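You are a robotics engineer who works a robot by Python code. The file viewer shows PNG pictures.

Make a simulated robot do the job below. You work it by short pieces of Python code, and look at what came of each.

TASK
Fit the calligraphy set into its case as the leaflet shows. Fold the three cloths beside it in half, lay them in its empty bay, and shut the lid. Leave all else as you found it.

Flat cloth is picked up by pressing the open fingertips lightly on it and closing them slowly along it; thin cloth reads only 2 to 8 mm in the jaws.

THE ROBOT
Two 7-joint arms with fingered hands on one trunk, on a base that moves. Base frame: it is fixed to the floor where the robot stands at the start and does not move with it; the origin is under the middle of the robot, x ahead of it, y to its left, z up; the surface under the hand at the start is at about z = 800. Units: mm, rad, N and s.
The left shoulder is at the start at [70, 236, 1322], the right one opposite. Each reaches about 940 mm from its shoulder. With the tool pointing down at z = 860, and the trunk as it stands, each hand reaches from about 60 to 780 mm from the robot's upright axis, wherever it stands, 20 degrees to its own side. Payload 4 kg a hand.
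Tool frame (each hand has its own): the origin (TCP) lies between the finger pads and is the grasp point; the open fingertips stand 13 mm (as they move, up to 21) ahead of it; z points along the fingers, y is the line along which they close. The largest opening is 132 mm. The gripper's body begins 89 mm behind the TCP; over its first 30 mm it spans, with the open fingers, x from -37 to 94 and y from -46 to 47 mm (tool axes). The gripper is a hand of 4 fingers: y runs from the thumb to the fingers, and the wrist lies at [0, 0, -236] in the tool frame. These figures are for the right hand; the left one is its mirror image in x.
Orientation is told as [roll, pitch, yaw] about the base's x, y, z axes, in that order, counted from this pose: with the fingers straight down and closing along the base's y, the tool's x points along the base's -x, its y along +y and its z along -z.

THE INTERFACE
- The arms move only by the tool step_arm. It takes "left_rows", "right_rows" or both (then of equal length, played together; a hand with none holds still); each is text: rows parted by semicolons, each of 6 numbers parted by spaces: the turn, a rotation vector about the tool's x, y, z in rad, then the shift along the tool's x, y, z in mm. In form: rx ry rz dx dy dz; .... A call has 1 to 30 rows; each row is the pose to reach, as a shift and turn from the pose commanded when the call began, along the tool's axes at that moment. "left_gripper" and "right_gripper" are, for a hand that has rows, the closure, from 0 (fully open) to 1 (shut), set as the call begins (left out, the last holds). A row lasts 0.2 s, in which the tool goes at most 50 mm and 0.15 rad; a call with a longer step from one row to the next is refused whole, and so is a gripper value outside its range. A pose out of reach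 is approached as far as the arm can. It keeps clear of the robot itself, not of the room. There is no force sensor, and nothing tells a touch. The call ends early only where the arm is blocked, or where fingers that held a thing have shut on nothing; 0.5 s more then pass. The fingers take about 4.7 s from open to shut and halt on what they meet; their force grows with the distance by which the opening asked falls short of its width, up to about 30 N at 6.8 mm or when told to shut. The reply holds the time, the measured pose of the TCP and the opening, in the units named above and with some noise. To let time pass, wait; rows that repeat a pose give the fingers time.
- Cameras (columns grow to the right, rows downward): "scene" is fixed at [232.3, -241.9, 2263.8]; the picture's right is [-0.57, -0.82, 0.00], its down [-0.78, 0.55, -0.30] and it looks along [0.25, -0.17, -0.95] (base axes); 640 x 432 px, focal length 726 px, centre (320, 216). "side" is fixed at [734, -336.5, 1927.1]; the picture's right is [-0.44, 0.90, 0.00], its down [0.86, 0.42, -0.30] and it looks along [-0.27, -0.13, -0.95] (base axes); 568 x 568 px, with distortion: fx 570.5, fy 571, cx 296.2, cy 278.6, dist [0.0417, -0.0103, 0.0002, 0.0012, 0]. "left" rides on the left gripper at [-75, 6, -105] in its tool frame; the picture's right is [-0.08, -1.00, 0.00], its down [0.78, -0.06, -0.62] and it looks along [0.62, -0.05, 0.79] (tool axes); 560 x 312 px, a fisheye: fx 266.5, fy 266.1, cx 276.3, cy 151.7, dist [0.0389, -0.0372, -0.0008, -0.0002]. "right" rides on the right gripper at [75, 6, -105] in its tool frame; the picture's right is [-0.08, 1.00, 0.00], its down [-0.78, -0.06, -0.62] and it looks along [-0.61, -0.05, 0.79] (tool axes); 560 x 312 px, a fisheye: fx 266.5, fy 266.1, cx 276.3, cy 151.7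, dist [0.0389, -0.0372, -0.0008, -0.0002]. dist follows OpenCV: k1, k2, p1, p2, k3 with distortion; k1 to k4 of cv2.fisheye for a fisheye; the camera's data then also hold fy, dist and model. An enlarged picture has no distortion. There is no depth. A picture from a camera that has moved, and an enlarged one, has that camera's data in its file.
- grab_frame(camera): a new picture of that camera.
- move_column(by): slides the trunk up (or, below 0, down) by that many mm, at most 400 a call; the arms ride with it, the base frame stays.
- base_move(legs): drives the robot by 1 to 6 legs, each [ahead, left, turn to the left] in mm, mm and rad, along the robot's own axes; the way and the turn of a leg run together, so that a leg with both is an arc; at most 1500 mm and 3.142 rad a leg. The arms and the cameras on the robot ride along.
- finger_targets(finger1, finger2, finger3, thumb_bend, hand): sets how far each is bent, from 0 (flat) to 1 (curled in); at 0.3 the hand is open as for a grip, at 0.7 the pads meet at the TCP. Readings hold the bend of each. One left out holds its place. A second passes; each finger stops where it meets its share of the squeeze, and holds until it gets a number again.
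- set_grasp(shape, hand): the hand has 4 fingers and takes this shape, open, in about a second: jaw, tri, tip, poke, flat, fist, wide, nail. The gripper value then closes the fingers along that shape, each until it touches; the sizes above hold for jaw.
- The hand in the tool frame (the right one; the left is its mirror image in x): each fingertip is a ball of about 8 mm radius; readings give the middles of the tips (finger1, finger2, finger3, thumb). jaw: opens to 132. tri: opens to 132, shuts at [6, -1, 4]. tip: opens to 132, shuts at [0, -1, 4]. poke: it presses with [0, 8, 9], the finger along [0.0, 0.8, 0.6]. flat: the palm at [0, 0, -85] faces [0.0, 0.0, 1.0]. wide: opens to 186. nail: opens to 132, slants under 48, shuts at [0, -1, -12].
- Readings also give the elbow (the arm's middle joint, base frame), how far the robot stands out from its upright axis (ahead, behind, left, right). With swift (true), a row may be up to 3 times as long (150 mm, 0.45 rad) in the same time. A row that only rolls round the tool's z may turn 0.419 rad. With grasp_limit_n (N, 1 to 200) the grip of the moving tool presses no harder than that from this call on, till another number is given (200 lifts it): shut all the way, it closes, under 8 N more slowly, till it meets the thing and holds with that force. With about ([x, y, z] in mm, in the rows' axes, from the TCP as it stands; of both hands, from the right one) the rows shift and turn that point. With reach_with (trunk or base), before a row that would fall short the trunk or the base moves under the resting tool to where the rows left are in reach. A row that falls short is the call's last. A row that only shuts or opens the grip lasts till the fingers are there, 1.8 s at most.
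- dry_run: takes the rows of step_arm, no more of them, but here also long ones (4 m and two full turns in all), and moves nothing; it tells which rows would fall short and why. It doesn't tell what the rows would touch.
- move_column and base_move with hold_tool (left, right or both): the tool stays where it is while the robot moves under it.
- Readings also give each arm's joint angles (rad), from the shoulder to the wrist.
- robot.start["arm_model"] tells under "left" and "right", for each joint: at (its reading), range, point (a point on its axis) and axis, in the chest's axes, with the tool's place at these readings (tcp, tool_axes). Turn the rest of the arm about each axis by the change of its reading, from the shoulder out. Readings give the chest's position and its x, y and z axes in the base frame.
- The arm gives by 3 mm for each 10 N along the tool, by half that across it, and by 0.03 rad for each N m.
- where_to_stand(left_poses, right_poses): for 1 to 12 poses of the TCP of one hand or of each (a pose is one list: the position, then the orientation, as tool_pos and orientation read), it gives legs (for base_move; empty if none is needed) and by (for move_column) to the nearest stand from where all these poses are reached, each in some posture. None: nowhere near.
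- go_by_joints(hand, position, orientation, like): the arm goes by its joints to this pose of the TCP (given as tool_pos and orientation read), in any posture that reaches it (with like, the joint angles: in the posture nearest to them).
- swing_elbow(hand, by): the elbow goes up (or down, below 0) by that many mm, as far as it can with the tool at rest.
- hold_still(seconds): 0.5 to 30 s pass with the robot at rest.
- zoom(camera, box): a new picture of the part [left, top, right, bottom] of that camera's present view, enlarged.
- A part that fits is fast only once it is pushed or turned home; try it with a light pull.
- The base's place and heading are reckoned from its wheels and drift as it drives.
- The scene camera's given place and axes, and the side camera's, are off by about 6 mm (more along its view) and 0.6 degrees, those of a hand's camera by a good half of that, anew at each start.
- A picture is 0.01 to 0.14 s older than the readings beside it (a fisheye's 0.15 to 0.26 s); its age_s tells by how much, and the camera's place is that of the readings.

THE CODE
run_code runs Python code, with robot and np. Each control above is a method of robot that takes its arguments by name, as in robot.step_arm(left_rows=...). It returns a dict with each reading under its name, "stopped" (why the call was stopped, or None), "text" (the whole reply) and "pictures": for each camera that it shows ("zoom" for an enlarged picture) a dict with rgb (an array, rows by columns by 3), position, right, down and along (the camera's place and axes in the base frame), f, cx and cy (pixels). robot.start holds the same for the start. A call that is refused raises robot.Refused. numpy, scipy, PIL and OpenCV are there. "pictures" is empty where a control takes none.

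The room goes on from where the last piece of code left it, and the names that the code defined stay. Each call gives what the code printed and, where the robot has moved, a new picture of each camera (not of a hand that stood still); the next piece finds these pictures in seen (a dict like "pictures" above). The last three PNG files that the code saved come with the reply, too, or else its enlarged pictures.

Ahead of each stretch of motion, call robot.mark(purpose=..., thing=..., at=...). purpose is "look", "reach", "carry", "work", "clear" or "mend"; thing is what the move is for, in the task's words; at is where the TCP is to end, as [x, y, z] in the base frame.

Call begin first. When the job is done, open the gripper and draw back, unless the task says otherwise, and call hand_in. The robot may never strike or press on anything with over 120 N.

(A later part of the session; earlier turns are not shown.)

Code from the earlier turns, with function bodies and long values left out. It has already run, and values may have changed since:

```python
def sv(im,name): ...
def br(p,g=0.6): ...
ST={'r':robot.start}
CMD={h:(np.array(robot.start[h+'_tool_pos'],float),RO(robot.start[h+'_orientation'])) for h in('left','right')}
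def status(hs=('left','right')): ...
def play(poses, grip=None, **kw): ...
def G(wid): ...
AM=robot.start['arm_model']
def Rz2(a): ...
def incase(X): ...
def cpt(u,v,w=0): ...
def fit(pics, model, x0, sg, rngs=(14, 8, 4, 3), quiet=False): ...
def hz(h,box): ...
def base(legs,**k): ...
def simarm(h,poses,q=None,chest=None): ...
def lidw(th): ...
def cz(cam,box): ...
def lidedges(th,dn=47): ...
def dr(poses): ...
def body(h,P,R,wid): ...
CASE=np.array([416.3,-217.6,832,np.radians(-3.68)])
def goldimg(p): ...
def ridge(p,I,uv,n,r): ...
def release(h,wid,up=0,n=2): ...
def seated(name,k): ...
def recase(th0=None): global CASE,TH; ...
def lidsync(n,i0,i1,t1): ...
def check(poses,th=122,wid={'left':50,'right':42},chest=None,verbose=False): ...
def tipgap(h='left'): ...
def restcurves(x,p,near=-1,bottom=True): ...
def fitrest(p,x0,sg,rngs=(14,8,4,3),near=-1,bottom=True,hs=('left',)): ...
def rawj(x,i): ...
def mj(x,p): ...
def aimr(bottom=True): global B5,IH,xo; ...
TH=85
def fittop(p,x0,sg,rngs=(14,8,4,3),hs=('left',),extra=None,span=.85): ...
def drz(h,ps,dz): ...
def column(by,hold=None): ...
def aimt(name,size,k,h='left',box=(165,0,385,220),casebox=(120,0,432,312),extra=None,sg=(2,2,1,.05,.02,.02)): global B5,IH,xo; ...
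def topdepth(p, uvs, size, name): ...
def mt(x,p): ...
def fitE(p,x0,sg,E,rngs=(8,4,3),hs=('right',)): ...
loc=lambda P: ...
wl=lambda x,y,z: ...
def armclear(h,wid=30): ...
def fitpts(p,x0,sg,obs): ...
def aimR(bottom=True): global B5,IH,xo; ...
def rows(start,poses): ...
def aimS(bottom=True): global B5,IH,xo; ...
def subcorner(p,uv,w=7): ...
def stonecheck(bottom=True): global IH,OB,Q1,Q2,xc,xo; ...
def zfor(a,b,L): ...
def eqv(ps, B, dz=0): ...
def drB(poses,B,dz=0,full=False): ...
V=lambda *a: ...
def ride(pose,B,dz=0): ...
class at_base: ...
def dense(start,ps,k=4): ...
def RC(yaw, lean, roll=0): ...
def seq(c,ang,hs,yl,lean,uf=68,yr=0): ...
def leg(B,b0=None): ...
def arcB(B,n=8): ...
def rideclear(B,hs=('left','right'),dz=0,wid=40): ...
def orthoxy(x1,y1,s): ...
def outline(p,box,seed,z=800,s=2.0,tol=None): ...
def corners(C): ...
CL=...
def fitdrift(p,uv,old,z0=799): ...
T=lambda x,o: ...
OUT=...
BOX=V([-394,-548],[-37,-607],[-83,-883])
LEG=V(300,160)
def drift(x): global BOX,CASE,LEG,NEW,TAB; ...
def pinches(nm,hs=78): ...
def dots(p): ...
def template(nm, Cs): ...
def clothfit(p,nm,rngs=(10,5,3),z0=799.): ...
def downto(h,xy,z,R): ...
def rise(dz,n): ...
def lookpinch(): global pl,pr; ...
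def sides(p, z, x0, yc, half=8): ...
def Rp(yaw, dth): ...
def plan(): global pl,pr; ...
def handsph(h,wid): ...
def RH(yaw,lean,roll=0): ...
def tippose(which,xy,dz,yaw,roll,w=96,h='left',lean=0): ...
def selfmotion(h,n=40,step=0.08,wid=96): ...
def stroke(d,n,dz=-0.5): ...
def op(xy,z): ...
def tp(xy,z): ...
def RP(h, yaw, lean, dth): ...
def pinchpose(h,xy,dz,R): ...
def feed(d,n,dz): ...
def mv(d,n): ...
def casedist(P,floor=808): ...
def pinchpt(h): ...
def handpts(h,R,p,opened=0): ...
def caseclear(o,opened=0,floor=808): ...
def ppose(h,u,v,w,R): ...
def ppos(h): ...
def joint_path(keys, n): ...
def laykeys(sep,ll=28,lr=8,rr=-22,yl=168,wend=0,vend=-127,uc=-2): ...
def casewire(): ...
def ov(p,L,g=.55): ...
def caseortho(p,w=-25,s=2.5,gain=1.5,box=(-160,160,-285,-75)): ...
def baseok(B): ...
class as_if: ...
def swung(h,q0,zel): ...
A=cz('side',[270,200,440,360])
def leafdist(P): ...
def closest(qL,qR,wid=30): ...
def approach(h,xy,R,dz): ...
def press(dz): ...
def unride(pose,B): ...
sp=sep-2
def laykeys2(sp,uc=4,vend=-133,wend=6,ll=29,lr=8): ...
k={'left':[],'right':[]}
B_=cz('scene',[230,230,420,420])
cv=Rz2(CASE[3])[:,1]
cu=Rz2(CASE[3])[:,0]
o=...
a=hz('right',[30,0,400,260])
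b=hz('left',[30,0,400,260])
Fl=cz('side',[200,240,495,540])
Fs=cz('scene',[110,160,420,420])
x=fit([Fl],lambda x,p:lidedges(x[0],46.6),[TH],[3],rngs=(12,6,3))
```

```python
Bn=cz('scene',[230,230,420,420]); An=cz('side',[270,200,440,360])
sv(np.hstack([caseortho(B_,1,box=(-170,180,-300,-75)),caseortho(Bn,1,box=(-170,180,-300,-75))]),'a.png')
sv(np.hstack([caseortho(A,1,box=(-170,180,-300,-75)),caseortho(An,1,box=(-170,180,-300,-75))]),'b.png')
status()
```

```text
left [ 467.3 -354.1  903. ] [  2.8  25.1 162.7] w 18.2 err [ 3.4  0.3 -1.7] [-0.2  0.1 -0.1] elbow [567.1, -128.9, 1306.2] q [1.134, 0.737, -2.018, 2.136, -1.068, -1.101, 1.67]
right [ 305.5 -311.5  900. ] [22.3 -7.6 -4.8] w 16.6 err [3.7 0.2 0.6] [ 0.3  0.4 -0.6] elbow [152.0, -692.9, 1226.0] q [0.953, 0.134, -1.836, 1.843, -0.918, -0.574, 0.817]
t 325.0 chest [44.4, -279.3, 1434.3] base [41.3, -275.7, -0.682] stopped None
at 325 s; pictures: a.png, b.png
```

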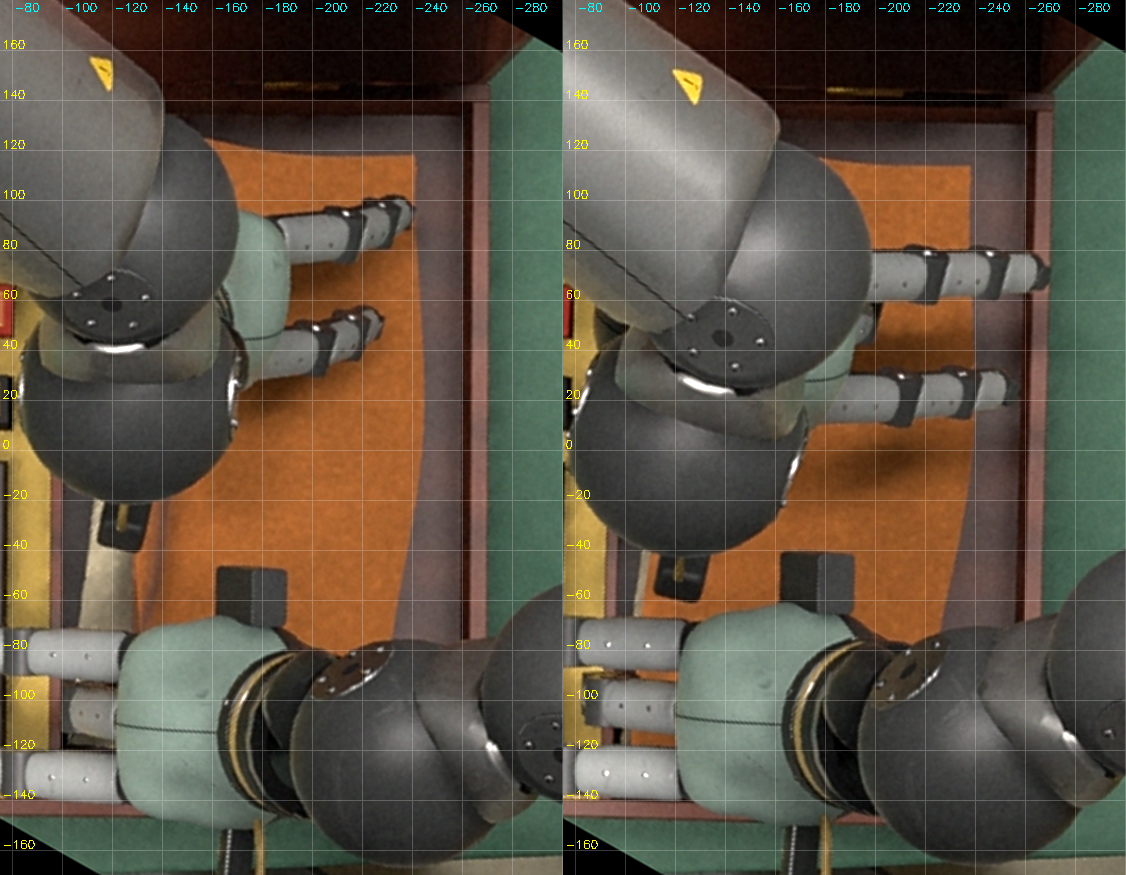

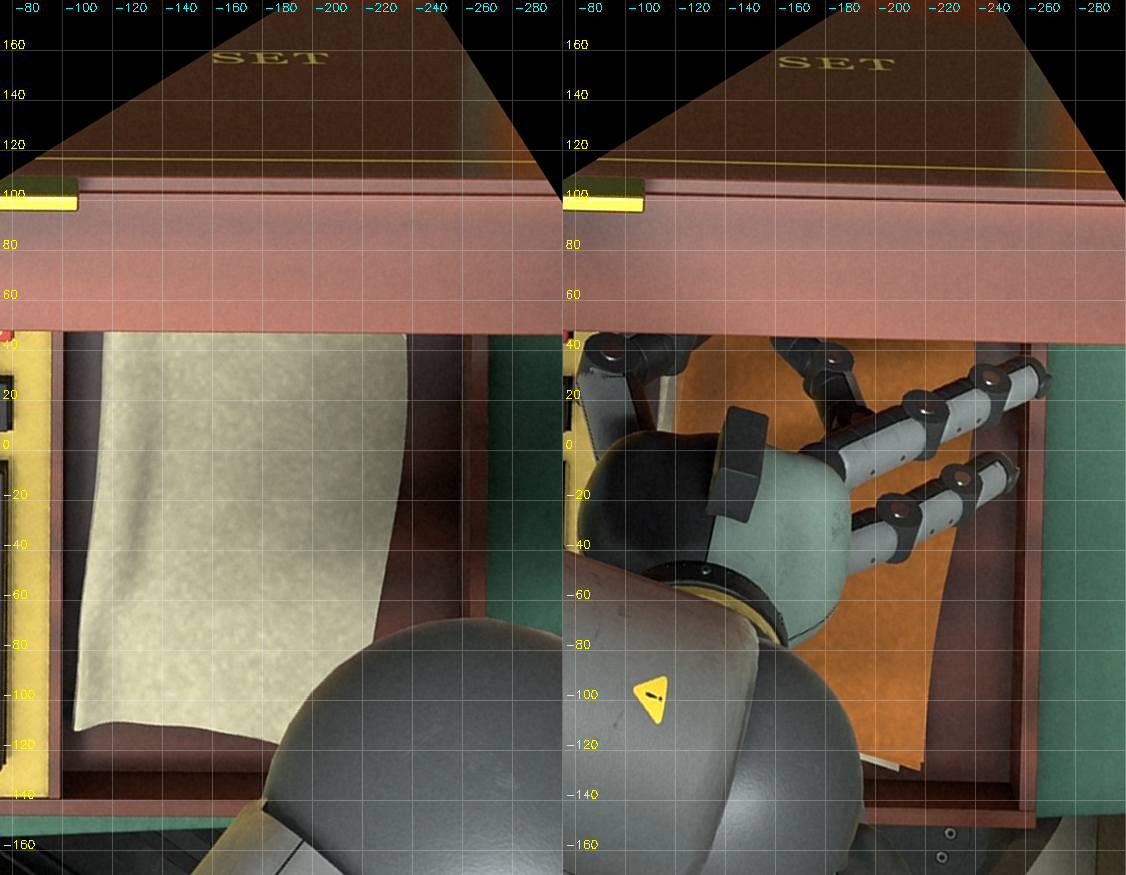

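```python
piv=cpt(90,-75); da=np.radians(-1.1); CASE=np.r_[(Rz2(da)@(CASE[:3]-piv)+piv),CASE[3]+da]; print(CASE,np.degrees(CASE[3]))
x=fit([Fl],lambda x,p:lidedges(x[0],46.6),[TH],[3],rngs=(12,6,3)); print(x)
print(CL['blue'].round(1),LEG.round(),BOX.round()); PF,PN,ang=pinches('blue',98); print(PF,PN,ang)
RL=RP('left',ang,3,0.55); RR=RP('right',ang,3,0.2)
for S1,dz in[((225,-145,8),-35),((225,-145,8),-70),((222,-140,12),-50),((220,-140,16),-70),((228,-140,4),-35)]:
    k={h:[pinchpose(h,P+[-150,0],130,R),pinchpose(h,P,60,R),pinchpose(h,P,-1,R),pinchpose(h,P+[0,-20 if h=='left' else 16],-1,R),pinchpose(h,P,128,R),pinchpose(h,P-[150,0],128,R)] for h,P,R in(('left',PF,RL),('right',PN,RR))}
    print('==',S1,dz,baseok(S1),drB(k,S1,dz)[:260])
    with at_base(S1,dz):
        o={h:dense(CMD[h],k[h][:1],8) for h in k}; q={h:simarm(h,o[h])[-1][0] for h in k}
        with as_if(q,{h:k[h][0] for h in k}):
            o={h:dense(CMD[h],k[h][1:4],3) for h in k}; check(o,TH,{'left':40,'right':40},verbose=2)
```

```text
[ 4.13692173e+02 -2.00858001e+02  8.32000000e+02 -9.12117126e-02] -5.2260461718794975
  edges 74 of 75 median px 0.63
[85.00041056]
[[581.8 173.5]
 [573.9 -74.3]
 [824.8 -84.6]
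 [832.7 163.7]] [284. 170.] [[-388. -559.]
 [ -29. -607.]
 [ -67. -884.]]
blue 1 edges None -125.8
blue -1 edges 122.4 -123.9
[801.19921052  40.66058403] [605.33838406  48.05915262] -2.294733283166121
== (225, -145, 8) -35 (527, 321, 27) every row is in reach
left rows 9 ik err 0.1 lid: arm 149 (row 0) hand 77 (row 0) wall 31 elbow [ 579.  157. 1265.] q [ 1.21  0.12 -1.91  0.87 -1.   -0.07  0.61]
 arm [149 177 212 211 207 200 196 191 187] 
 hand [ 77 118 162 160 159 159 157 155 154]
right rows 9 ik err 0.1 lid: arm 34 (row 5) hand 102 (row 1) wall 205 elbow [ 589. -184. 1259.] q [ 1.16 -0.35 -2.05  1.01 -1.08 -0.21  1.59]
 arm [106  89  77  62  47  34  36  39  42] 
 hand [115 102 105 105 105 105 110 115 120]
arm to arm 21
== (225, -145, 8) -70 (527, 321, 27) every row is in reach
left rows 9 ik err 0.3 lid: arm 149 (row 0) hand 77 (row 0) wall 31 elbow [ 583.  176. 1250.] q [ 1.26  0.18 -1.87  0.99 -1.07 -0.1   0.66]
 arm [149 177 212 211 210 206 201 197 192] 
 hand [ 77 118 162 160 159 159 157 155 154]
right rows 9 ik err 0.1 lid: arm 33 (row 5) hand 102 (row 1) wall 196 elbow [ 605. -186. 1254.] q [ 1.26 -0.34 -2.05  1.14 -1.11 -0.16  1.69]
 arm [107  90  76  62  47  33  35  38  40] 
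 hand [115 102 105 105 105 105 110 115 120]
arm to arm 24
== (222, -140, 12) -50 (530, 317, 22) every row is in reach
left rows 9 ik err 0.2 lid: arm 149 (row 0) hand 77 (row 0) wall 31 elbow [ 564.  143. 1254.] q [ 1.22 -0.   -1.9   0.75 -1.04 -0.03  0.56]
 arm [149 177 212 208 201 193 188 183 178] 
 hand [ 77 118 162 160 159 159 157 155 154]
right rows 9 ik err 0.1 lid: arm 36 (row 5) hand 102 (row 1) wall 184 elbow [ 616. -185. 1256.] q [ 1.21 -0.24 -2.02  1.16 -1.1  -0.23  1.68]
 arm [106  89  79  64  50  36  38  41  43] 
 hand [115 102 105 105 105 105 110 115 120]
arm to arm 8
== (220, -140, 16) -70 (529, 317, 16) left hand would fall short: row 4 (row 4: the arm would meet the other arm; short by 11.0 mm and 0.0 rad; another posture of the arm reaches the last pose; with reach_with the robot looks for a place from which the rows are in reach)
left rows 9 ik err 0.3 lid: arm 149 (row 0) hand 77 (row 0) wall 31 elbow [ 549.  126. 1243.] q [ 1.24 -0.12 -1.9   0.64 -1.09  0.    0.5 ]
 arm [149 177 209 201 193 183 178 173 167] 
 hand [ 77 118 162 160 159 159 157 155 154]
right rows 9 ik err 0.1 lid: arm 45 (row 5) hand 102 (row 1) wall 164 elbow [ 640. -177. 1263.] q [ 1.31 -0.16 -2.06  1.3  -1.08 -0.19  1.81]
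 arm [115  98  87  73  59  45  47  49  52] 
 hand [115 102 105 105 105 105 110 115 120]
arm to arm -6
== (228, -140, 4) -35 (533, 315, 32) right hand would fall short: row 1, 4, 6 (row 1: the arm would meet the robot's body; short by 5.0 mm and 0.052 rad; the last pose is in reach with the trunk moved by -250.0 mm; with reach_with the robot looks for a place from which the rows are in reach)
left rows 9 ik err 0.3 lid: arm 149 (row 0) hand 77 (row 0) wall 31 elbow [ 597.  177. 1269.] q [ 1.21  0.24 -1.9   1.   -1.   -0.11  0.68]
 arm [149 177 212 211 210 209 204 200 196] 
 hand [ 77 118 162 160 159 159 157 155 154]
right rows 9 ik err 0.1 lid: arm 24 (row 8) hand 102 (row 1) wall 219 elbow [ 569. -196. 1236.] q [ 1.05 -0.38 -1.9   0.92 -1.16 -0.36  1.42]
 arm [99 83 70 56 42 28 31 29 24] 
 hand [115 102 105 105 105 105 110 115 120]
arm to arm 29
at 325 s; pictures: scene, side
```

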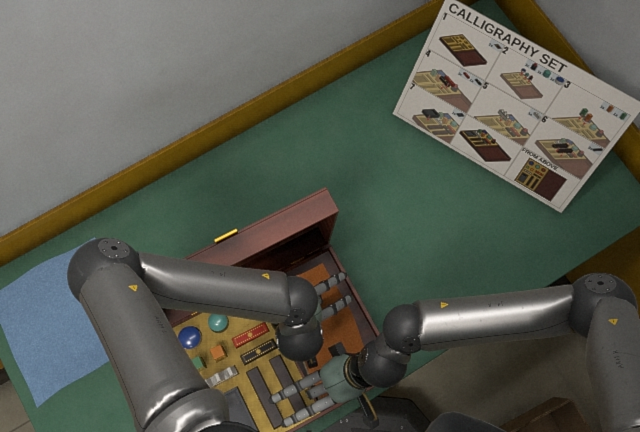

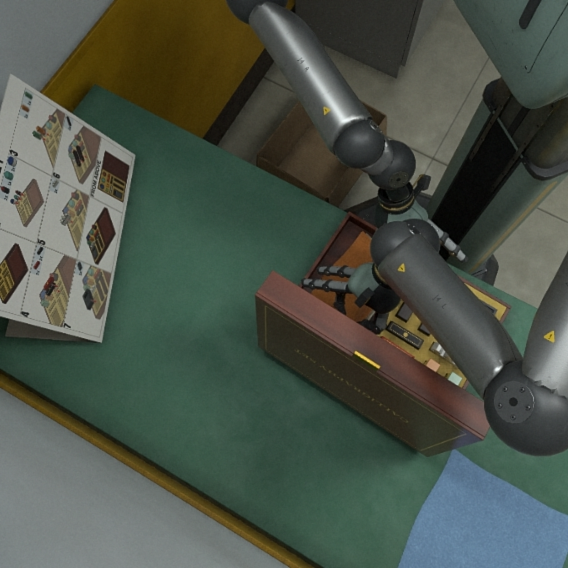

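```python
import inspect
from PIL import Image
for c in ['scene','side']:
    r=robot.grab_frame(camera=c)
    im=Image.fromarray(r['pictures'][c]['rgb'])
    im=im.resize((im.width*2,im.height*2),Image.LANCZOS)
    im.save(f'/tmp/{c}_now.png')
status()
```

```text
left [ 467.3 -354.1  903. ] [  2.8  25.1 162.7] w 18.2 err [ 3.4  0.3 -1.7] [-0.2  0.1 -0.1] elbow [567.1, -128.9, 1306.2] q [1.134, 0.737, -2.018, 2.136, -1.068, -1.101, 1.67]
right [ 305.5 -311.5  900. ] [22.3 -7.6 -4.8] w 16.6 err [3.7 0.2 0.6] [ 0.3  0.4 -0.6] elbow [152.0, -692.9, 1226.0] q [0.953, 0.134, -1.836, 1.843, -0.918, -0.574, 0.817]
t 325.0 chest [44.4, -279.3, 1434.3] base [41.3, -275.7, -0.682] stopped None
at 325 s; pictures: scene_now.png, side_now.png
```

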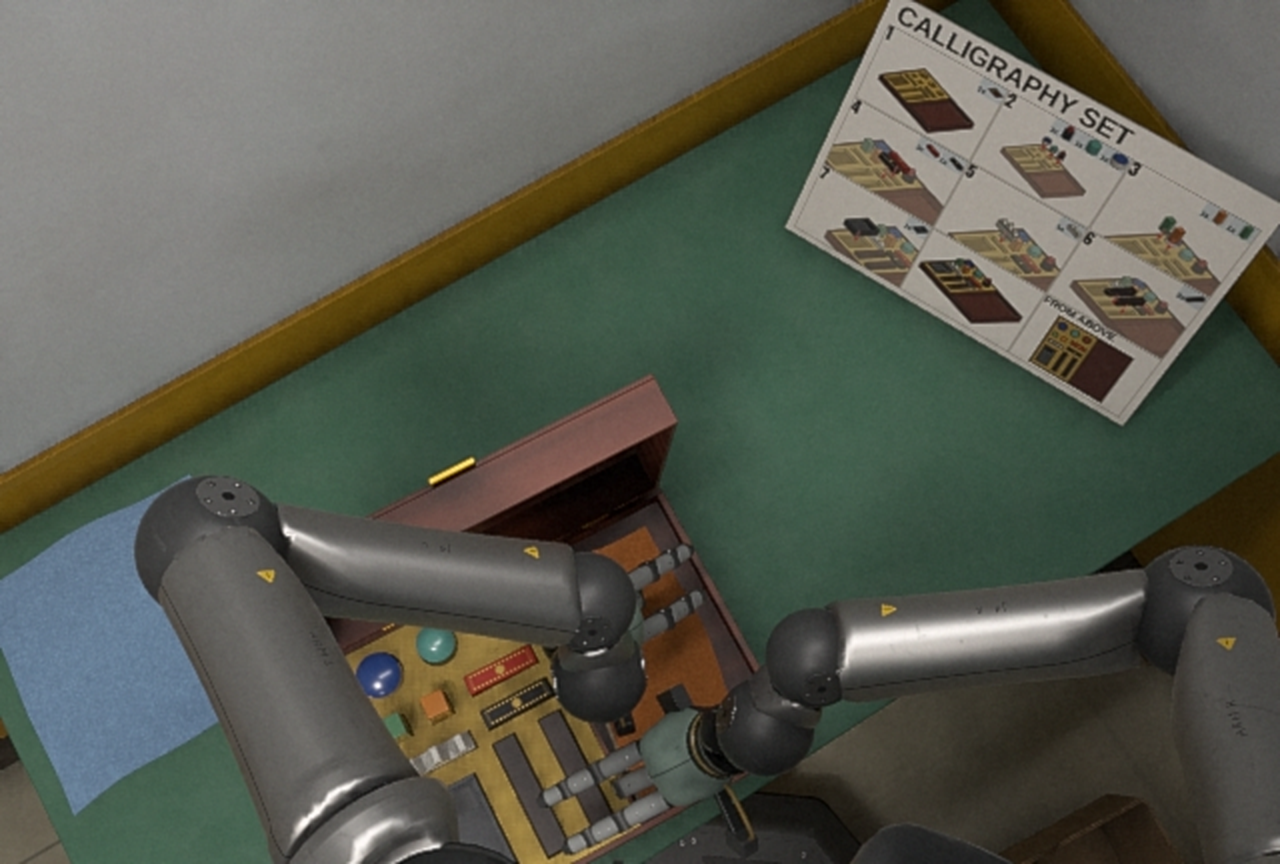

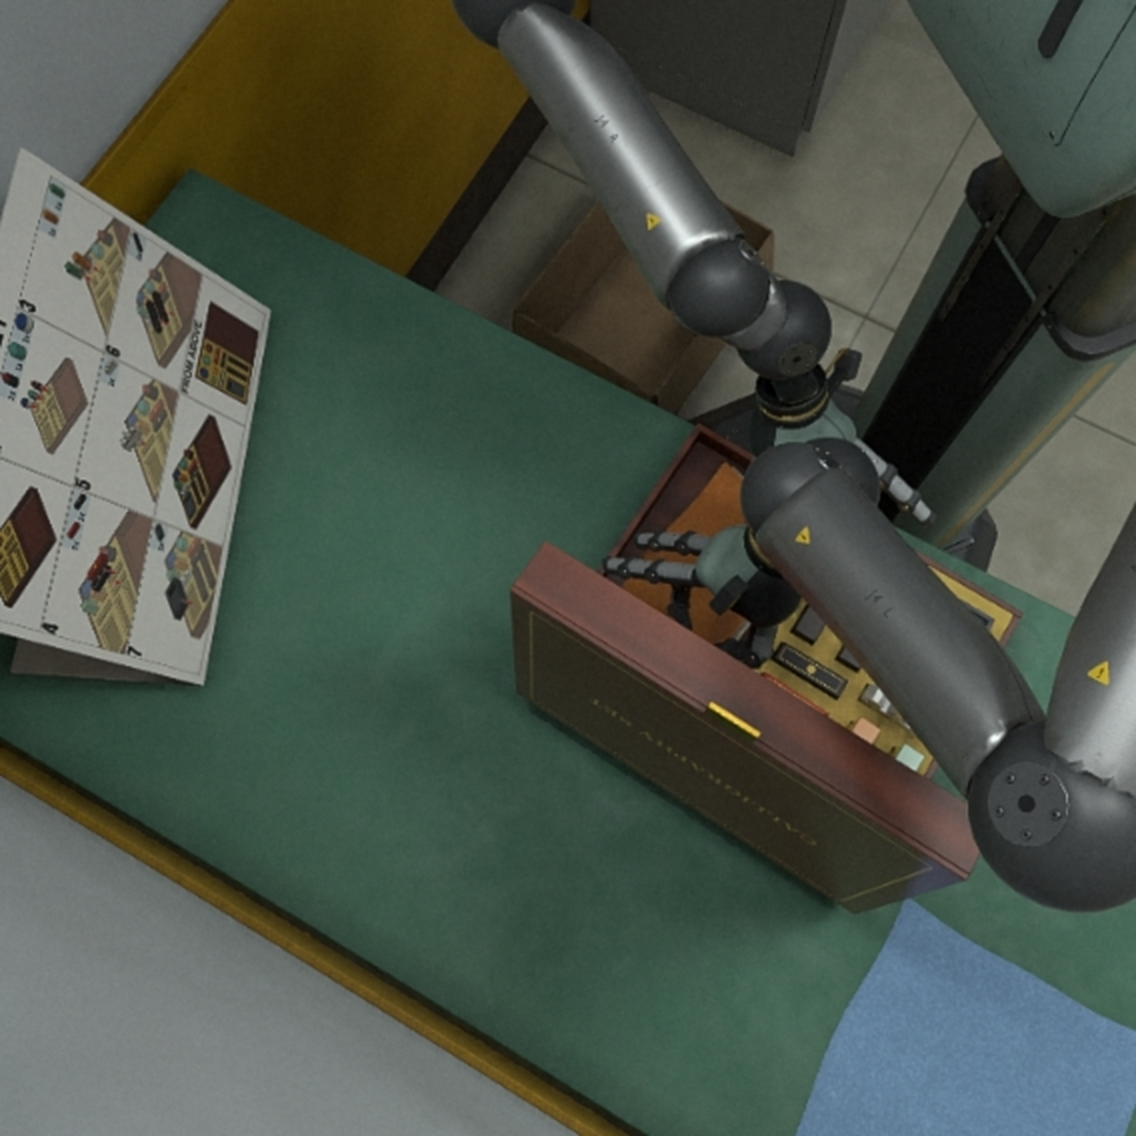

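```python
S1=(225,-145,8)
def trylift(kl,kr,n=6):
    o=joint_path({'left':kl,'right':kr},n); check(o,TH,{'left':20,'right':20})
    q={h:simarm(h,o[h])[-1][0] for h in o}; ps={h:o[h][-1] for h in o}
    return o,q,ps
print(incase(CMD['left'][0]),incase(CMD['right'][0]))
kl=[(cpt(50,-130,140),RC(160,14,2))]; kr=[(cpt(-80,-150,160),RC(-15,3,-4))]
o,q,ps=trylift(kl,kr)
with as_if(q,ps):
    print('direct'); print(rideclear(S1,wid=20))
    M=(60,-250,-10)
    print('two legs'); print(rideclear(M,wid=20))
    with at_base(M): print(rideclear(S1,wid=20))
```

```text
[  63.98379586 -148.34866319   72.66525928] [-101.29994326 -120.52231422   67.37290073]
left rows 6 ik err 0.1 lid: arm 74 (row 5) hand 48 (row 5) wall 245 elbow [ 583. -135. 1346.] q [ 1.28  0.75 -1.89  2.29 -1.44 -0.72  1.83]
right rows 6 ik err 0.2 lid: arm 176 (row 5) hand 150 (row 5) wall 491 elbow [ 253. -639. 1333.] q [ 1.28 -0.16 -1.79  1.88 -1.41 -0.37  1.7 ]
arm to arm -15
direct
[  69. -268.  -33.] (352, 489, 137) [('left', 20, array([ 484., -285.,  972.])), ('right', 118, array([ 354., -307.,  992.]))]
[  96. -258.  -27.] (370, 468, 121) [('left', 0, array([ 510., -232.,  972.])), ('right', 91, array([ 383., -267.,  992.]))]
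[ 122. -245.  -21.] (392, 446, 107) [('left', -5, array([ 531., -177.,  972.])), ('right', 68, array([ 409., -225.,  992.]))]
[ 147. -229.  -16.] (416, 423, 95) [('left', -8, array([ 547., -120.,  972.])), ('right', 51, array([ 429., -180.,  992.]))]
[ 169. -211.  -10.] (442, 399, 84) [('left', -8, array([556., -61., 972.])), ('right', 39, array([ 446., -133.,  992.]))]
[ 190. -191.   -4.] (470, 374, 76) [('left', -2, array([559.,  -2., 972.])), ('right', 38, array([457., -85., 992.]))]
[ 209. -169.    2.] (498, 348, 53) [('left', 55, array([557.,  57., 972.])), ('right', 54, array([463., -36., 992.]))]
[ 225. -145.    8.] (527, 321, 27) [('left', 114, array([548., 115., 972.])), ('right', 93, array([464.,  13., 992.]))]
-8.5
two legs
[  44. -273.  -35.] (341, 504, 157) [('left', 44, array([ 458., -306.,  972.])), ('right', 144, array([ 327., -323.,  992.]))]
[  47. -270.  -32.] (345, 500, 161) [('left', 42, array([ 462., -277.,  972.])), ('right', 139, array([ 332., -302.,  992.]))]
[  50. -267.  -28.] (348, 496, 166) [('left', 42, array([ 464., -248.,  972.])), ('right', 136, array([ 336., -281.,  992.]))]
[  52. -264.  -25.] (352, 492, 170) [('left', 44, array([ 464., -218.,  972.])), ('right', 135, array([ 339., -259.,  992.]))]
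[  55. -261.  -21.] (356, 488, 175) [('left', 47, array([ 463., -189.,  972.])), ('right', 135, array([ 341., -238.,  992.]))]
[  57. -257.  -17.] (360, 484, 180) [('left', 53, array([ 460., -160.,  972.])), ('right', 136, array([ 341., -216.,  992.]))]
[  58. -254.  -14.] (364, 480, 186) [('left', 60, array([ 454., -131.,  972.])), ('right', 139, array([ 339., -195.,  992.]))]
[  60. -250.  -10.] (368, 476, 192) [('left', 66, array([ 447., -102.,  972.])), ('right', 144, array([ 337., -173.,  992.]))]
41.832558408919084
[  82. -240.   -8.] (383, 457, 174) [('left', 57, array([464., -77., 972.])), ('right', 127, array([ 356., -152.,  992.]))]
[ 104. -229.   -6.] (401, 438, 157) [('left', 37, array([479., -51., 972.])), ('right', 111, array([ 374., -131.,  992.]))]
[ 126. -217.   -3.] (419, 418, 140) [('left', 16, array([493., -24., 972.])), ('right', 96, array([ 391., -108.,  992.]))]
[ 147. -204.   -1.] (439, 399, 120) [('left', 11, array([506.,   3., 972.])), ('right', 84, array([408., -85., 992.]))]
[ 167. -190.    1.] (460, 379, 96) [('left', 40, array([518.,  30., 972.])), ('right', 79, array([423., -61., 992.]))]
[ 187. -176.    4.] (482, 360, 72) [('left', 59, array([529.,  58., 972.])), ('right', 74, array([438., -37., 992.]))]
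[ 206. -161.    6.] (504, 340, 49) [('left', 85, array([539.,  87., 972.])), ('right', 79, array([452., -12., 992.]))]
[ 225. -145.    8.] (527, 321, 27) [('left', 114, array([548., 115., 972.])), ('right', 93, array([464.,  13., 992.]))]
11.3611306135275
at 325 s; pictures: none, as the robot has not moved
```

```python
kl=[(cpt(45,-50,140),RC(165,12,2))]; kr=[(cpt(-100,-170,160),RC(-15,3,-4))]
o,q,ps=trylift(kl,kr)
with as_if(q,ps):
    M=(75,-235,-5)
    print('two legs'); print(rideclear(M,wid=20))
    with at_base(M): print(rideclear(S1,wid=20))
    with at_base(S1,0):
        for dz in (0,):
            tg={'left':[(V(700,100,930),RP('left',ang,8,0.55)),pinchpose('left',PF,50,RL),pinchpose('left',PF,14,RL)],'right':[(V(530,55,930),RR),pinchpose('right',PN,50,RR),pinchpose('right',PN,14,RR)]}
            o2=joint_path(tg,12); check(o2,TH,{'left':44,'right':44},verbose=2)
    for dz in (-35,-60):
      with at_base(S1,dz):
            o2=joint_path(tg,12); check(o2,TH,{'left':44,'right':44},verbose=2)
```

```text
left rows 6 ik err 0.2 lid: arm 74 (row 5) hand 47 (row 5) wall 254 elbow [ 571.  -30. 1366.] q [ 1.29  1.05 -1.97  2.42 -1.27 -0.78  1.65]
right rows 6 ik err 0.2 lid: arm 188 (row 0) hand 170 (row 5) wall 512 elbow [ 243. -659. 1333.] q [ 1.29 -0.1  -1.81  1.98 -1.41 -0.39  1.73]
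arm to arm 0
two legs
[  47. -272.  -35.] (343, 502, 156) [('left', 47, array([ 457., -220.,  972.])), ('right', 160, array([ 310., -338.,  992.]))]
[  52. -268.  -31.] (349, 496, 159) [('left', 50, array([ 457., -186.,  972.])), ('right', 151, array([ 319., -314.,  992.]))]
[  57. -263.  -26.] (354, 489, 162) [('left', 55, array([ 454., -151.,  972.])), ('right', 145, array([ 327., -289.,  992.]))]
[  61. -258.  -22.] (360, 483, 166) [('left', 61, array([ 449., -117.,  972.])), ('right', 141, array([ 332., -264.,  992.]))]
[  65. -253.  -18.] (366, 476, 171) [('left', 72, array([442., -83., 972.])), ('right', 139, array([ 336., -239.,  992.]))]
[  69. -247.  -14.] (373, 470, 176) [('left', 86, array([432., -50., 972.])), ('right', 139, array([ 338., -213.,  992.]))]
[  72. -241.   -9.] (379, 463, 181) [('left', 90, array([420., -18., 972.])), ('right', 141, array([ 338., -187.,  992.]))]
[  75. -235.   -5.] (386, 456, 187) [('left', 102, array([405.,  13., 972.])), ('right', 146, array([ 336., -162.,  992.]))]
47.19160311471419
[  95. -226.   -3.] (401, 439, 171) [('left', 96, array([418.,  32., 972.])), ('right', 130, array([ 354., -145.,  992.]))]
[ 114. -216.   -2.] (416, 422, 154) [('left', 95, array([430.,  51., 972.])), ('right', 114, array([ 371., -128.,  992.]))]
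[ 134. -205.   -0.] (433, 405, 132) [('left', 102, array([441.,  70., 972.])), ('right', 100, array([ 387., -110.,  992.]))]
[ 153. -194.    1.] (451, 388, 110) [('left', 114, array([452.,  90., 972.])), ('right', 86, array([404., -92., 992.]))]
[ 171. -183.    3.] (469, 371, 89) [('left', 130, array([463., 110., 972.])), ('right', 79, array([419., -73., 992.]))]
[ 189. -171.    5.] (488, 354, 68) [('left', 144, array([473., 130., 972.])), ('right', 70, array([434., -54., 992.]))]
[ 207. -158.    6.] (507, 337, 47) [('left', 159, array([482., 150., 972.])), ('right', 66, array([449., -35., 992.]))]
[ 225. -145.    8.] (527, 321, 27) [('left', 177, array([491., 171., 972.])), ('right', 70, array([463., -15., 992.]))]
65.96662275391452
left rows 12 ik err 0.1 lid: arm 194 (row 6) hand 123 (row 5) wall 31 elbow [ 574.  158. 1288.] q [ 1.17  0.13 -1.91  0.8  -0.97 -0.05  0.55]
 arm [237 225 217 211 204 197 194 196 206 212 206 200] 
 hand [169 155 145 137 128 123 125 136 152 161 159 159]
right rows 12 ik err 0.1 lid: arm 44 (row 11) hand 77 (row 0) wall 185 elbow [ 588. -202. 1273.] q [ 1.09 -0.29 -2.    1.   -1.08 -0.3   1.51]
 arm [ 90 103 115 125 125 117 108  97  86  71  54  44] 
 hand [ 77  89  99 107 111 112 109 105 104 104 104 104]
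arm to arm 9
left rows 12 ik err 0.2 lid: arm 194 (row 6) hand 123 (row 5) wall 31 elbow [ 578.  181. 1275.] q [ 1.24  0.19 -1.89  0.95 -1.03 -0.08  0.61]
 arm [231 220 212 207 201 196 194 197 206 212 210 206] 
 hand [170 155 145 136 127 123 126 137 153 161 159 159]
right rows 12 ik err 0.3 lid: arm 38 (row 11) hand 79 (row 0) wall 185 elbow [ 604. -209. 1258.] q [ 1.16 -0.26 -1.96  1.12 -1.15 -0.3   1.59]
 arm [ 88 102 115 114 112 109 103  93  80  64  47  38] 
 hand [ 79  90 100 107 112 112 109 105 104 104 104 104]
arm to arm 5
left rows 12 ik err 0.2 lid: arm 194 (row 6) hand 123 (row 5) wall 31 elbow [ 580.  193. 1265.] q [ 1.28  0.22 -1.87  1.03 -1.07 -0.09  0.65]
 arm [228 218 211 206 200 196 194 197 206 212 210 209] 
 hand [170 155 145 136 128 123 126 137 153 161 159 159]
right rows 12 ik err 0.3 lid: arm 34 (row 11) hand 80 (row 0) wall 185 elbow [ 613. -212. 1249.] q [ 1.21 -0.25 -1.94  1.2  -1.19 -0.28  1.65]
 arm [ 86  93  96 100 102 103 102  92  78  61  44  34] 
 hand [ 80  92 101 108 112 112 108 105 104 104 104 104]
arm to arm 10
at 325 s; pictures: none, as the robot has not moved
```

```python
print({k:v for k,v in ST['r'].items() if k not in('pictures','text')}.keys())
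print(ST['r']['text'][-900:])
print(robot.start.get('chest position'))
p=cz('side',[400,0,568,284]); sv(br(p),'a.png')
b0=ST['r']['robot x, y, heading']
def rob(X): return Rz2(-b0[2])@(np.array(X)-V(b0[0],b0[1],0))
def a2a(o):
    B={h:[body(h,P,o[h][i][1],20) for i,(q,P,e) in enumerate(simarm(h,o[h]))] for h in o}
    for a,b in zip(B['left'],B['right']):
        D=np.linalg.norm(a[0][:,None]-b[0][None],axis=2)-a[1][:,None]-b[1][None]; i,j=np.unravel_index(D.argmin(),D.shape); print(round(D.min()),i,j,end=' | ')
    print()
a2a(o); print(closest(ST['r']['left_joint angles'],ST['r']['right_joint angles'],20))
print(AM['left']['range'],AM['right']['range'])
```

```text
dict_keys(['stopped', 't', 'left_tool_pos', 'left_orientation', 'left_gripper_width', 'left_shape', 'left_bend', 'left_fingertips', 'left_joint angles', 'left_elbow', 'right_tool_pos', 'right_orientation', 'right_gripper_width', 'right_shape', 'right_bend', 'right_fingertips', 'right_joint angles', 'right_elbow', "left joints allow a turn about the tool's z of", "right joints allow a turn about the tool's z of", 'trunk travel left (down, up)', 'robot x, y, heading', 'stands out', 'chest position', 'chest axes'])
2.2, -11.0], [-0.4, -17.6, 3.7]]
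left_joint angles: [1.134, 0.737, -2.018, 2.136, -1.068, -1.101, 1.67]
left_elbow: [567.1, -128.9, 1306.2]
right_tool_pos: [305.5, -311.5, 900.0]
right_orientation: [0.389, -0.133, -0.084]
right_gripper_width: 16.6
right_shape: tip
right_bend: [0.01, 0.64, 0.0, 0.65]
right_fingertips: [[23.4, 101.9, -11.3], [0.3, 17.4, 6.1], [-23.3, 102.9, -11.2], [-0.5, -18.8, 3.8]]
right_joint angles: [0.953, 0.134, -1.836, 1.843, -0.918, -0.574, 0.817]
right_elbow: [152.0, -692.9, 1226.0]
left joints allow a turn about the tool's z of: [5.061, -4.712]
right joints allow a turn about the tool's z of: [2.618, -4.363]
trunk travel left (down, up): [-914.0, 26.0]
robot x, y, heading: [41.3, -275.7, -0.682]
stands out: [440.0, 290.0, 530.0, 320.0]
chest position: [44.4, -279.3, 1434.3]
chest axes: [[0.7759, -0.6308, -0.003], [0.6308, 0.7759, -0.001], [0.0029, -0.0011, 1.0]]
[3.8, -2.4, 1321.9]
14 39 45 | 5 39 69 | 0 39 68 | 14 39 67 | 32 39 66 | 35 70 67 | 
(18, np.int64(39), np.int64(45), array([ 354., -316.,  968.]), array([ 318., -297.,  984.]))
[[-1.15192, 2.96706], [-0.40143, 2.56563], [-2.56563, 2.56563], [0.03491, 2.51327], [-1.46608, 1.46608], [-2.00713, 2.00713], [-3.00197, 3.00197]] [[-1.15192, 2.96706], [-0.40143, 2.56563], [-2.56563, 2.56563], [0.03491, 2.51327], [-1.46608, 1.46608], [-2.00713, 2.00713], [-3.00197, 3.00197]]
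at 325 s; pictures: a.png
```

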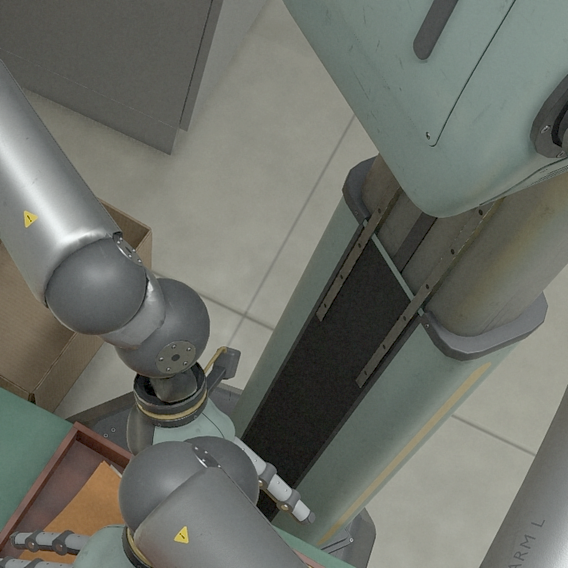

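```python
kl=[(cpt(58,-115,125),RC(168,18,5)),(cpt(45,-50,150),RC(168,12,2))]; kr=[(cpt(-106,-142,92),RC(-6,6,-15)),(cpt(-104,-170,155),RC(-15,3,-4))]
o,q,ps=trylift(kl,kr,6); a2a(o); caseclear(o)
with as_if(q,ps):
  for S,dz in (((225,-145,8),-40),((212,-145,8),-55),((212,-140,6),-55),((205,-140,8),-65),((212,-150,12),-55)):
    with at_base(S,dz):
        print(S,dz,baseok(S),CMD['left'][0].round(),CMD['right'][0].round())
        tg={'left':[(V(700,110,930),RP('left',ang,8,0.55)),pinchpose('left',PF,50,RL),pinchpose('left',PF,14,RL),pinchpose('left',PF,0,RL)],'right':[(V(510,30,945),RR),pinchpose('right',PN,50,RR),pinchpose('right',PN,14,RR),pinchpose('right',PN,0,RR)]}
        o2=joint_path(tg,12); check(o2,TH,{'left':44,'right':44})
```

```text
left rows 6 ik err 0.3 lid: arm 74 (row 3) hand 45 (row 4) wall 251 elbow [ 570.  -28. 1365.] q [ 1.27  1.06 -1.91  2.45 -1.33 -0.76  1.74]
right rows 6 ik err 0.3 lid: arm 188 (row 0) hand 174 (row 5) wall 516 elbow [ 238. -659. 1321.] q [ 1.25 -0.09 -1.8   1.97 -1.44 -0.42  1.73]
arm to arm 16
16 39 45 | 19 39 70 | 28 39 69 | 36 39 68 | 44 39 67 | 44 69 67 | 
left case [53, 65, 77, 90, 97, 99]
right case [52, 66, 84, 108, 129, 141]
(225, -145, 8) -40 (527, 321, 27) [491. 171. 942.] [460. -17. 947.]
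left rows 12 ik err 0.2 lid: arm 202 (row 6) hand 132 (row 5) wall 31 elbow [ 575.  176. 1261.] q [ 1.2   0.18 -1.85  0.9  -1.03 -0.1   0.57]
right rows 12 ik err 0.3 lid: arm 30 (row 11) hand 77 (row 0) wall 186 elbow [ 601. -204. 1253.] q [ 1.16 -0.28 -2.    1.1  -1.11 -0.27  1.6 ]
arm to arm 32
(212, -145, 8) -55 (521, 324, 40) [478. 171. 927.] [447. -17. 932.]
left rows 12 ik err 0.2 lid: arm 199 (row 11) hand 132 (row 5) wall 31 elbow [ 567.  170. 1254.] q [ 1.23  0.16 -1.85  0.87 -1.05 -0.07  0.56]
right rows 12 ik err 0.3 lid: arm 28 (row 11) hand 86 (row 0) wall 198 elbow [ 595. -206. 1250.] q [ 1.2  -0.27 -1.99  1.12 -1.13 -0.24  1.6 ]
arm to arm 26
(212, -140, 6) -55 (525, 319, 44) [489. 167. 927.] [451. -21. 932.]
left rows 12 ik err 0.2 lid: arm 203 (row 6) hand 132 (row 5) wall 31 elbow [ 575.  181. 1255.] q [ 1.23  0.21 -1.84  0.93 -1.05 -0.09  0.59]
right rows 12 ik err 0.3 lid: arm 27 (row 11) hand 81 (row 0) wall 202 elbow [ 588. -206. 1250.] q [ 1.2  -0.3  -2.    1.1  -1.13 -0.23  1.58]
arm to arm 32
(205, -140, 8) -65 (522, 320, 47) [471. 176. 917.] [440. -12. 922.]
left rows 12 ik err 0.2 lid: arm 197 (row 11) hand 132 (row 5) wall 31 elbow [ 564.  169. 1250.] q [ 1.25  0.14 -1.85  0.85 -1.07 -0.06  0.56]
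right rows 12 ik err 0.2 lid: arm 27 (row 11) hand 92 (row 6) wall 205 elbow [ 595. -207. 1248.] q [ 1.23 -0.25 -1.99  1.15 -1.14 -0.22  1.61]
arm to arm 23
(212, -150, 12) -55 (516, 328, 32) [455. 184. 927.] [437.  -6. 932.]
left rows 12 ik err 0.1 lid: arm 187 (row 11) hand 133 (row 5) wall 31 elbow [ 553.  145. 1252.] q [ 1.22  0.03 -1.87  0.71 -1.06 -0.02  0.48]
right rows 12 ik err 0.3 lid: arm 30 (row 11) hand 92 (row 7) wall 190 elbow [ 612. -205. 1250.] q [ 1.21 -0.2  -1.98  1.17 -1.13 -0.25  1.65]
arm to arm 12
at 325 s; pictures: none, as the robot has not moved
```

```python
S1=(212,-145,8); M=(72,-238,-5)
kl=[(cpt(58,-115,122),RC(168,18,5)),(cpt(48,-50,140),RC(168,12,2))]; kr=[(cpt(-106,-142,92),RC(-6,6,-15)),(cpt(-102,-168,155),RC(-15,3,-4))]
o=joint_path({'left':kl,'right':kr},6); dr(o)
robot.mark(purpose='reach',thing='blue cloth',at=[float(PF[0]),float(PF[1]),812.])
play(o,{'left':G(43),'right':G(43)}); status()
print(rideclear(M,wid=44))
with at_base(M): print(rideclear(S1,wid=44))
```

```text
every row is in reach
left [ 459.7 -253.8  970. ] [ -0.3  12.1 162.2] w 42.6 err [ 2.8  1.2 -2. ] [-0.3  0.1 -0.4] elbow [562.8, -17.8, 1366.0] q [1.258, 1.096, -1.936, 2.419, -1.244, -0.784, 1.634]
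right [ 300.  -358.7  987.3] [  4.8  -1.7 -20.8] w 40.3 err [3.2 0.2 0.3] [ 0.2  0.1 -0.6] elbow [243.9, -657.1, 1336.9] q [1.307, -0.115, -1.831, 1.969, -1.381, -0.379, 1.749]
t 326.7 chest [44.6, -277.9, 1433.3] base [41.3, -275.7, -0.682] stopped None
[  46. -272.  -35.] (343, 502, 157) [('left', 44, array([ 461., -216.,  970.])), ('right', 161, array([ 309., -333.,  988.]))]
[  51. -268.  -31.] (348, 497, 160) [('left', 47, array([ 460., -182.,  970.])), ('right', 153, array([ 318., -309.,  988.]))]
[  55. -264.  -26.] (353, 491, 164) [('left', 53, array([ 457., -147.,  970.])), ('right', 148, array([ 324., -285.,  988.]))]
[  59. -259.  -22.] (359, 485, 168) [('left', 59, array([ 451., -113.,  970.])), ('right', 144, array([ 329., -260.,  988.]))]
[  63. -254.  -18.] (364, 479, 173) [('left', 74, array([443., -80., 970.])), ('right', 143, array([ 332., -235.,  988.]))]
[  67. -249.  -14.] (370, 473, 178) [('left', 82, array([432., -47., 970.])), ('right', 144, array([ 334., -210.,  988.]))]
[  69. -244.   -9.] (376, 466, 184) [('left', 86, array([419., -15., 970.])), ('right', 146, array([ 333., -185.,  988.]))]
[  72. -238.   -5.] (382, 460, 190) [('left', 101, array([404.,  16., 970.])), ('right', 151, array([ 330., -160.,  988.]))]
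43.60361768884738
[  91. -228.   -3.] (397, 443, 175) [('left', 97, array([415.,  35., 970.])), ('right', 137, array([ 347., -143.,  988.]))]
[ 109. -218.   -2.] (413, 426, 159) [('left', 100, array([426.,  55., 970.])), ('right', 123, array([ 362., -125.,  988.]))]
[ 127. -207.   -0.] (429, 409, 138) [('left', 109, array([436.,  75., 970.])), ('right', 109, array([ 378., -107.,  988.]))]
[ 145. -195.    1.] (446, 392, 118) [('left', 122, array([445.,  95., 970.])), ('right', 98, array([393., -89., 988.]))]
[ 162. -184.    3.] (464, 374, 98) [('left', 139, array([454., 115., 970.])), ('right', 91, array([407., -70., 988.]))]
[ 179. -171.    5.] (483, 357, 78) [('left', 152, array([463., 136., 970.])), ('right', 84, array([420., -51., 988.]))]
[ 196. -158.    6.] (501, 340, 59) [('left', 168, array([471., 156., 970.])), ('right', 81, array([434., -31., 988.]))]
[ 212. -145.    8.] (521, 324, 40) [('left', 186, array([478., 177., 970.])), ('right', 84, array([446., -11., 988.]))]
80.74743075431637
at 327 s; pictures: scene, right, left, side
```

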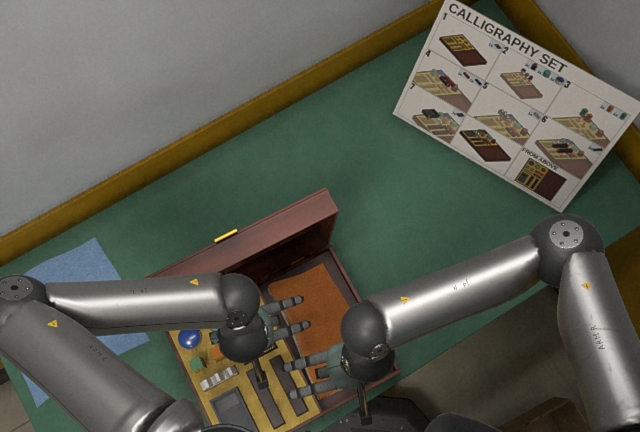

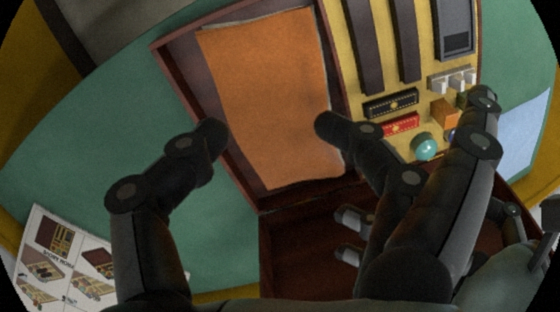

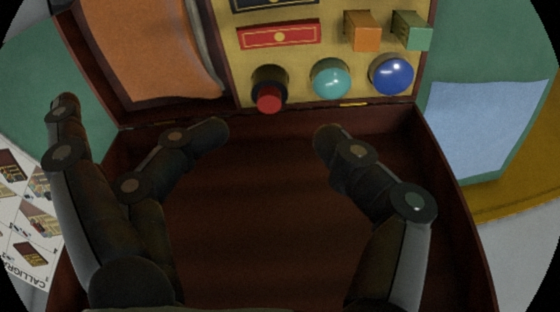

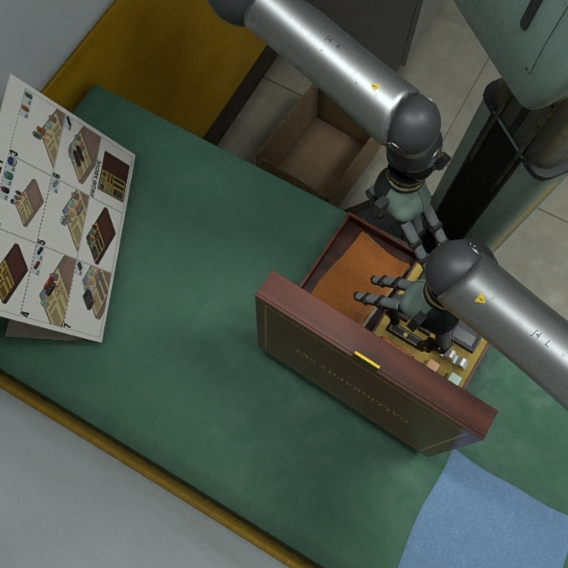

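```python
l1=leg(M); l2=leg(S1,b0=[M[0],M[1],np.radians(M[2])]); print(l1,l2)
base([l1,l2]); status()
pl=hz('left',[0,0,560,312]); pr=hz('right',[0,0,560,312])
def outl(nm,z): return [np.c_[OUT[nm],np.full(len(OUT[nm]),z)]]
sv(np.vstack([ov(pl,casewire()+outl('blue',797)),ov(pr,casewire()+outl('blue',799))]),'a.png')
```

```text
[14.524287279918267, 47.1566410038258, 0.5947335374002836] [142.69236194888975, 89.4952034588957, 0.22689280275926282]
None [ 2.100e+02 -1.505e+02  1.150e-01]
left [490.1 168.3 969.2] [  -0.3   12.1 -152.3] w 42.6 err [0. 0. 0.] [-0.3 -0.1 -0.5] elbow [394.0, 405.9, 1366.0] q [1.257, 1.096, -1.936, 2.417, -1.244, -0.784, 1.632]
right [453.1 -19.2 987.3] [ 4.8 -1.6 24.7] w 40.3 err [0. 0. 0.] [ 0.   0.3 -0.8] elbow [625.9, -269.9, 1337.0] q [1.307, -0.113, -1.831, 1.967, -1.379, -0.377, 1.747]
t 330.4 chest [216.6, -144.5, 1433.5] base [210.0, -150.5, 0.115] stopped None
at 330 s; pictures: scene, right, left, side, a.png
```

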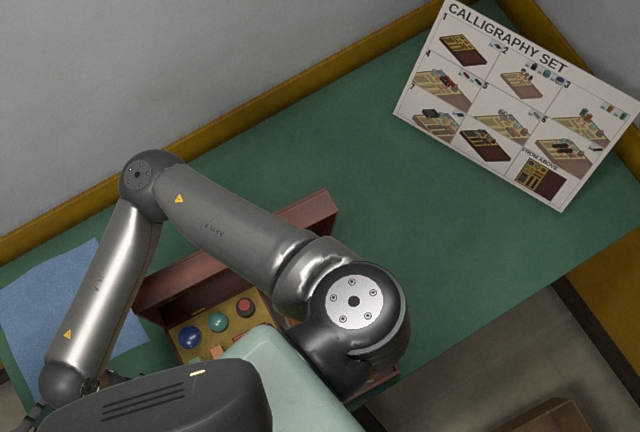

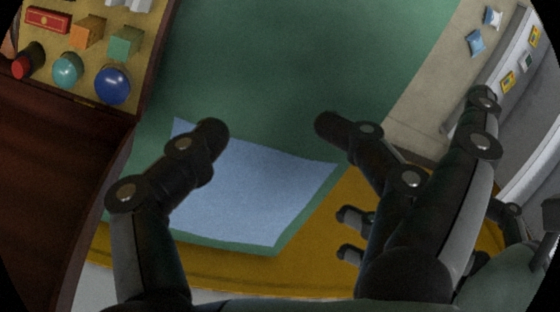

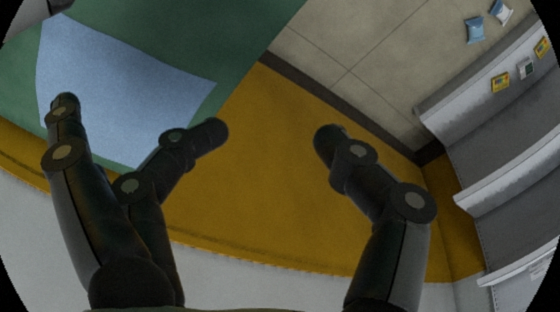

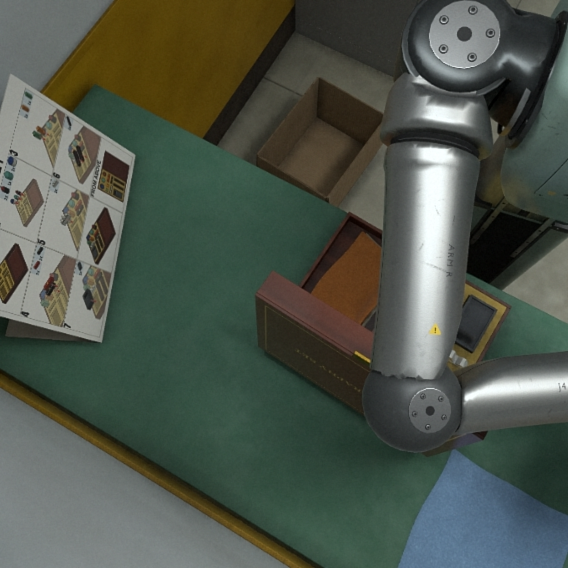

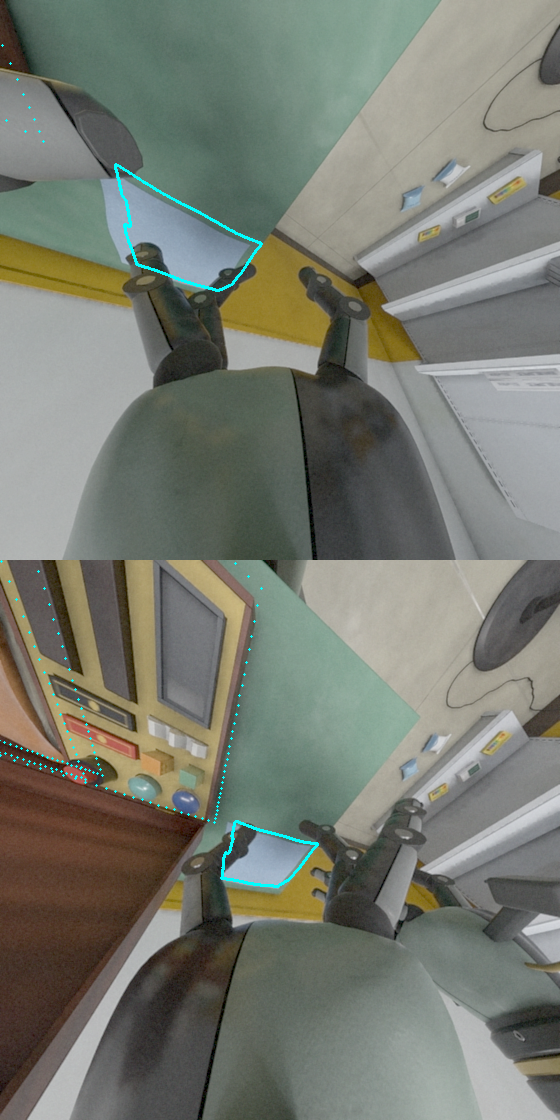

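```python
pr=hz('right',[0,0,400,300]); pl=hz('left',[0,0,280,220])
pr2=hz('right',[140,80,380,290])
sv(np.hstack([ov(pr,casewire()+outl('blue',799)),ov(pl,outl('blue',797))]),'a.png')
sv(np.hstack([br(pr2),br(pl)]),'b.png')
```

```text
at 330 s; pictures: a.png, b.png
```

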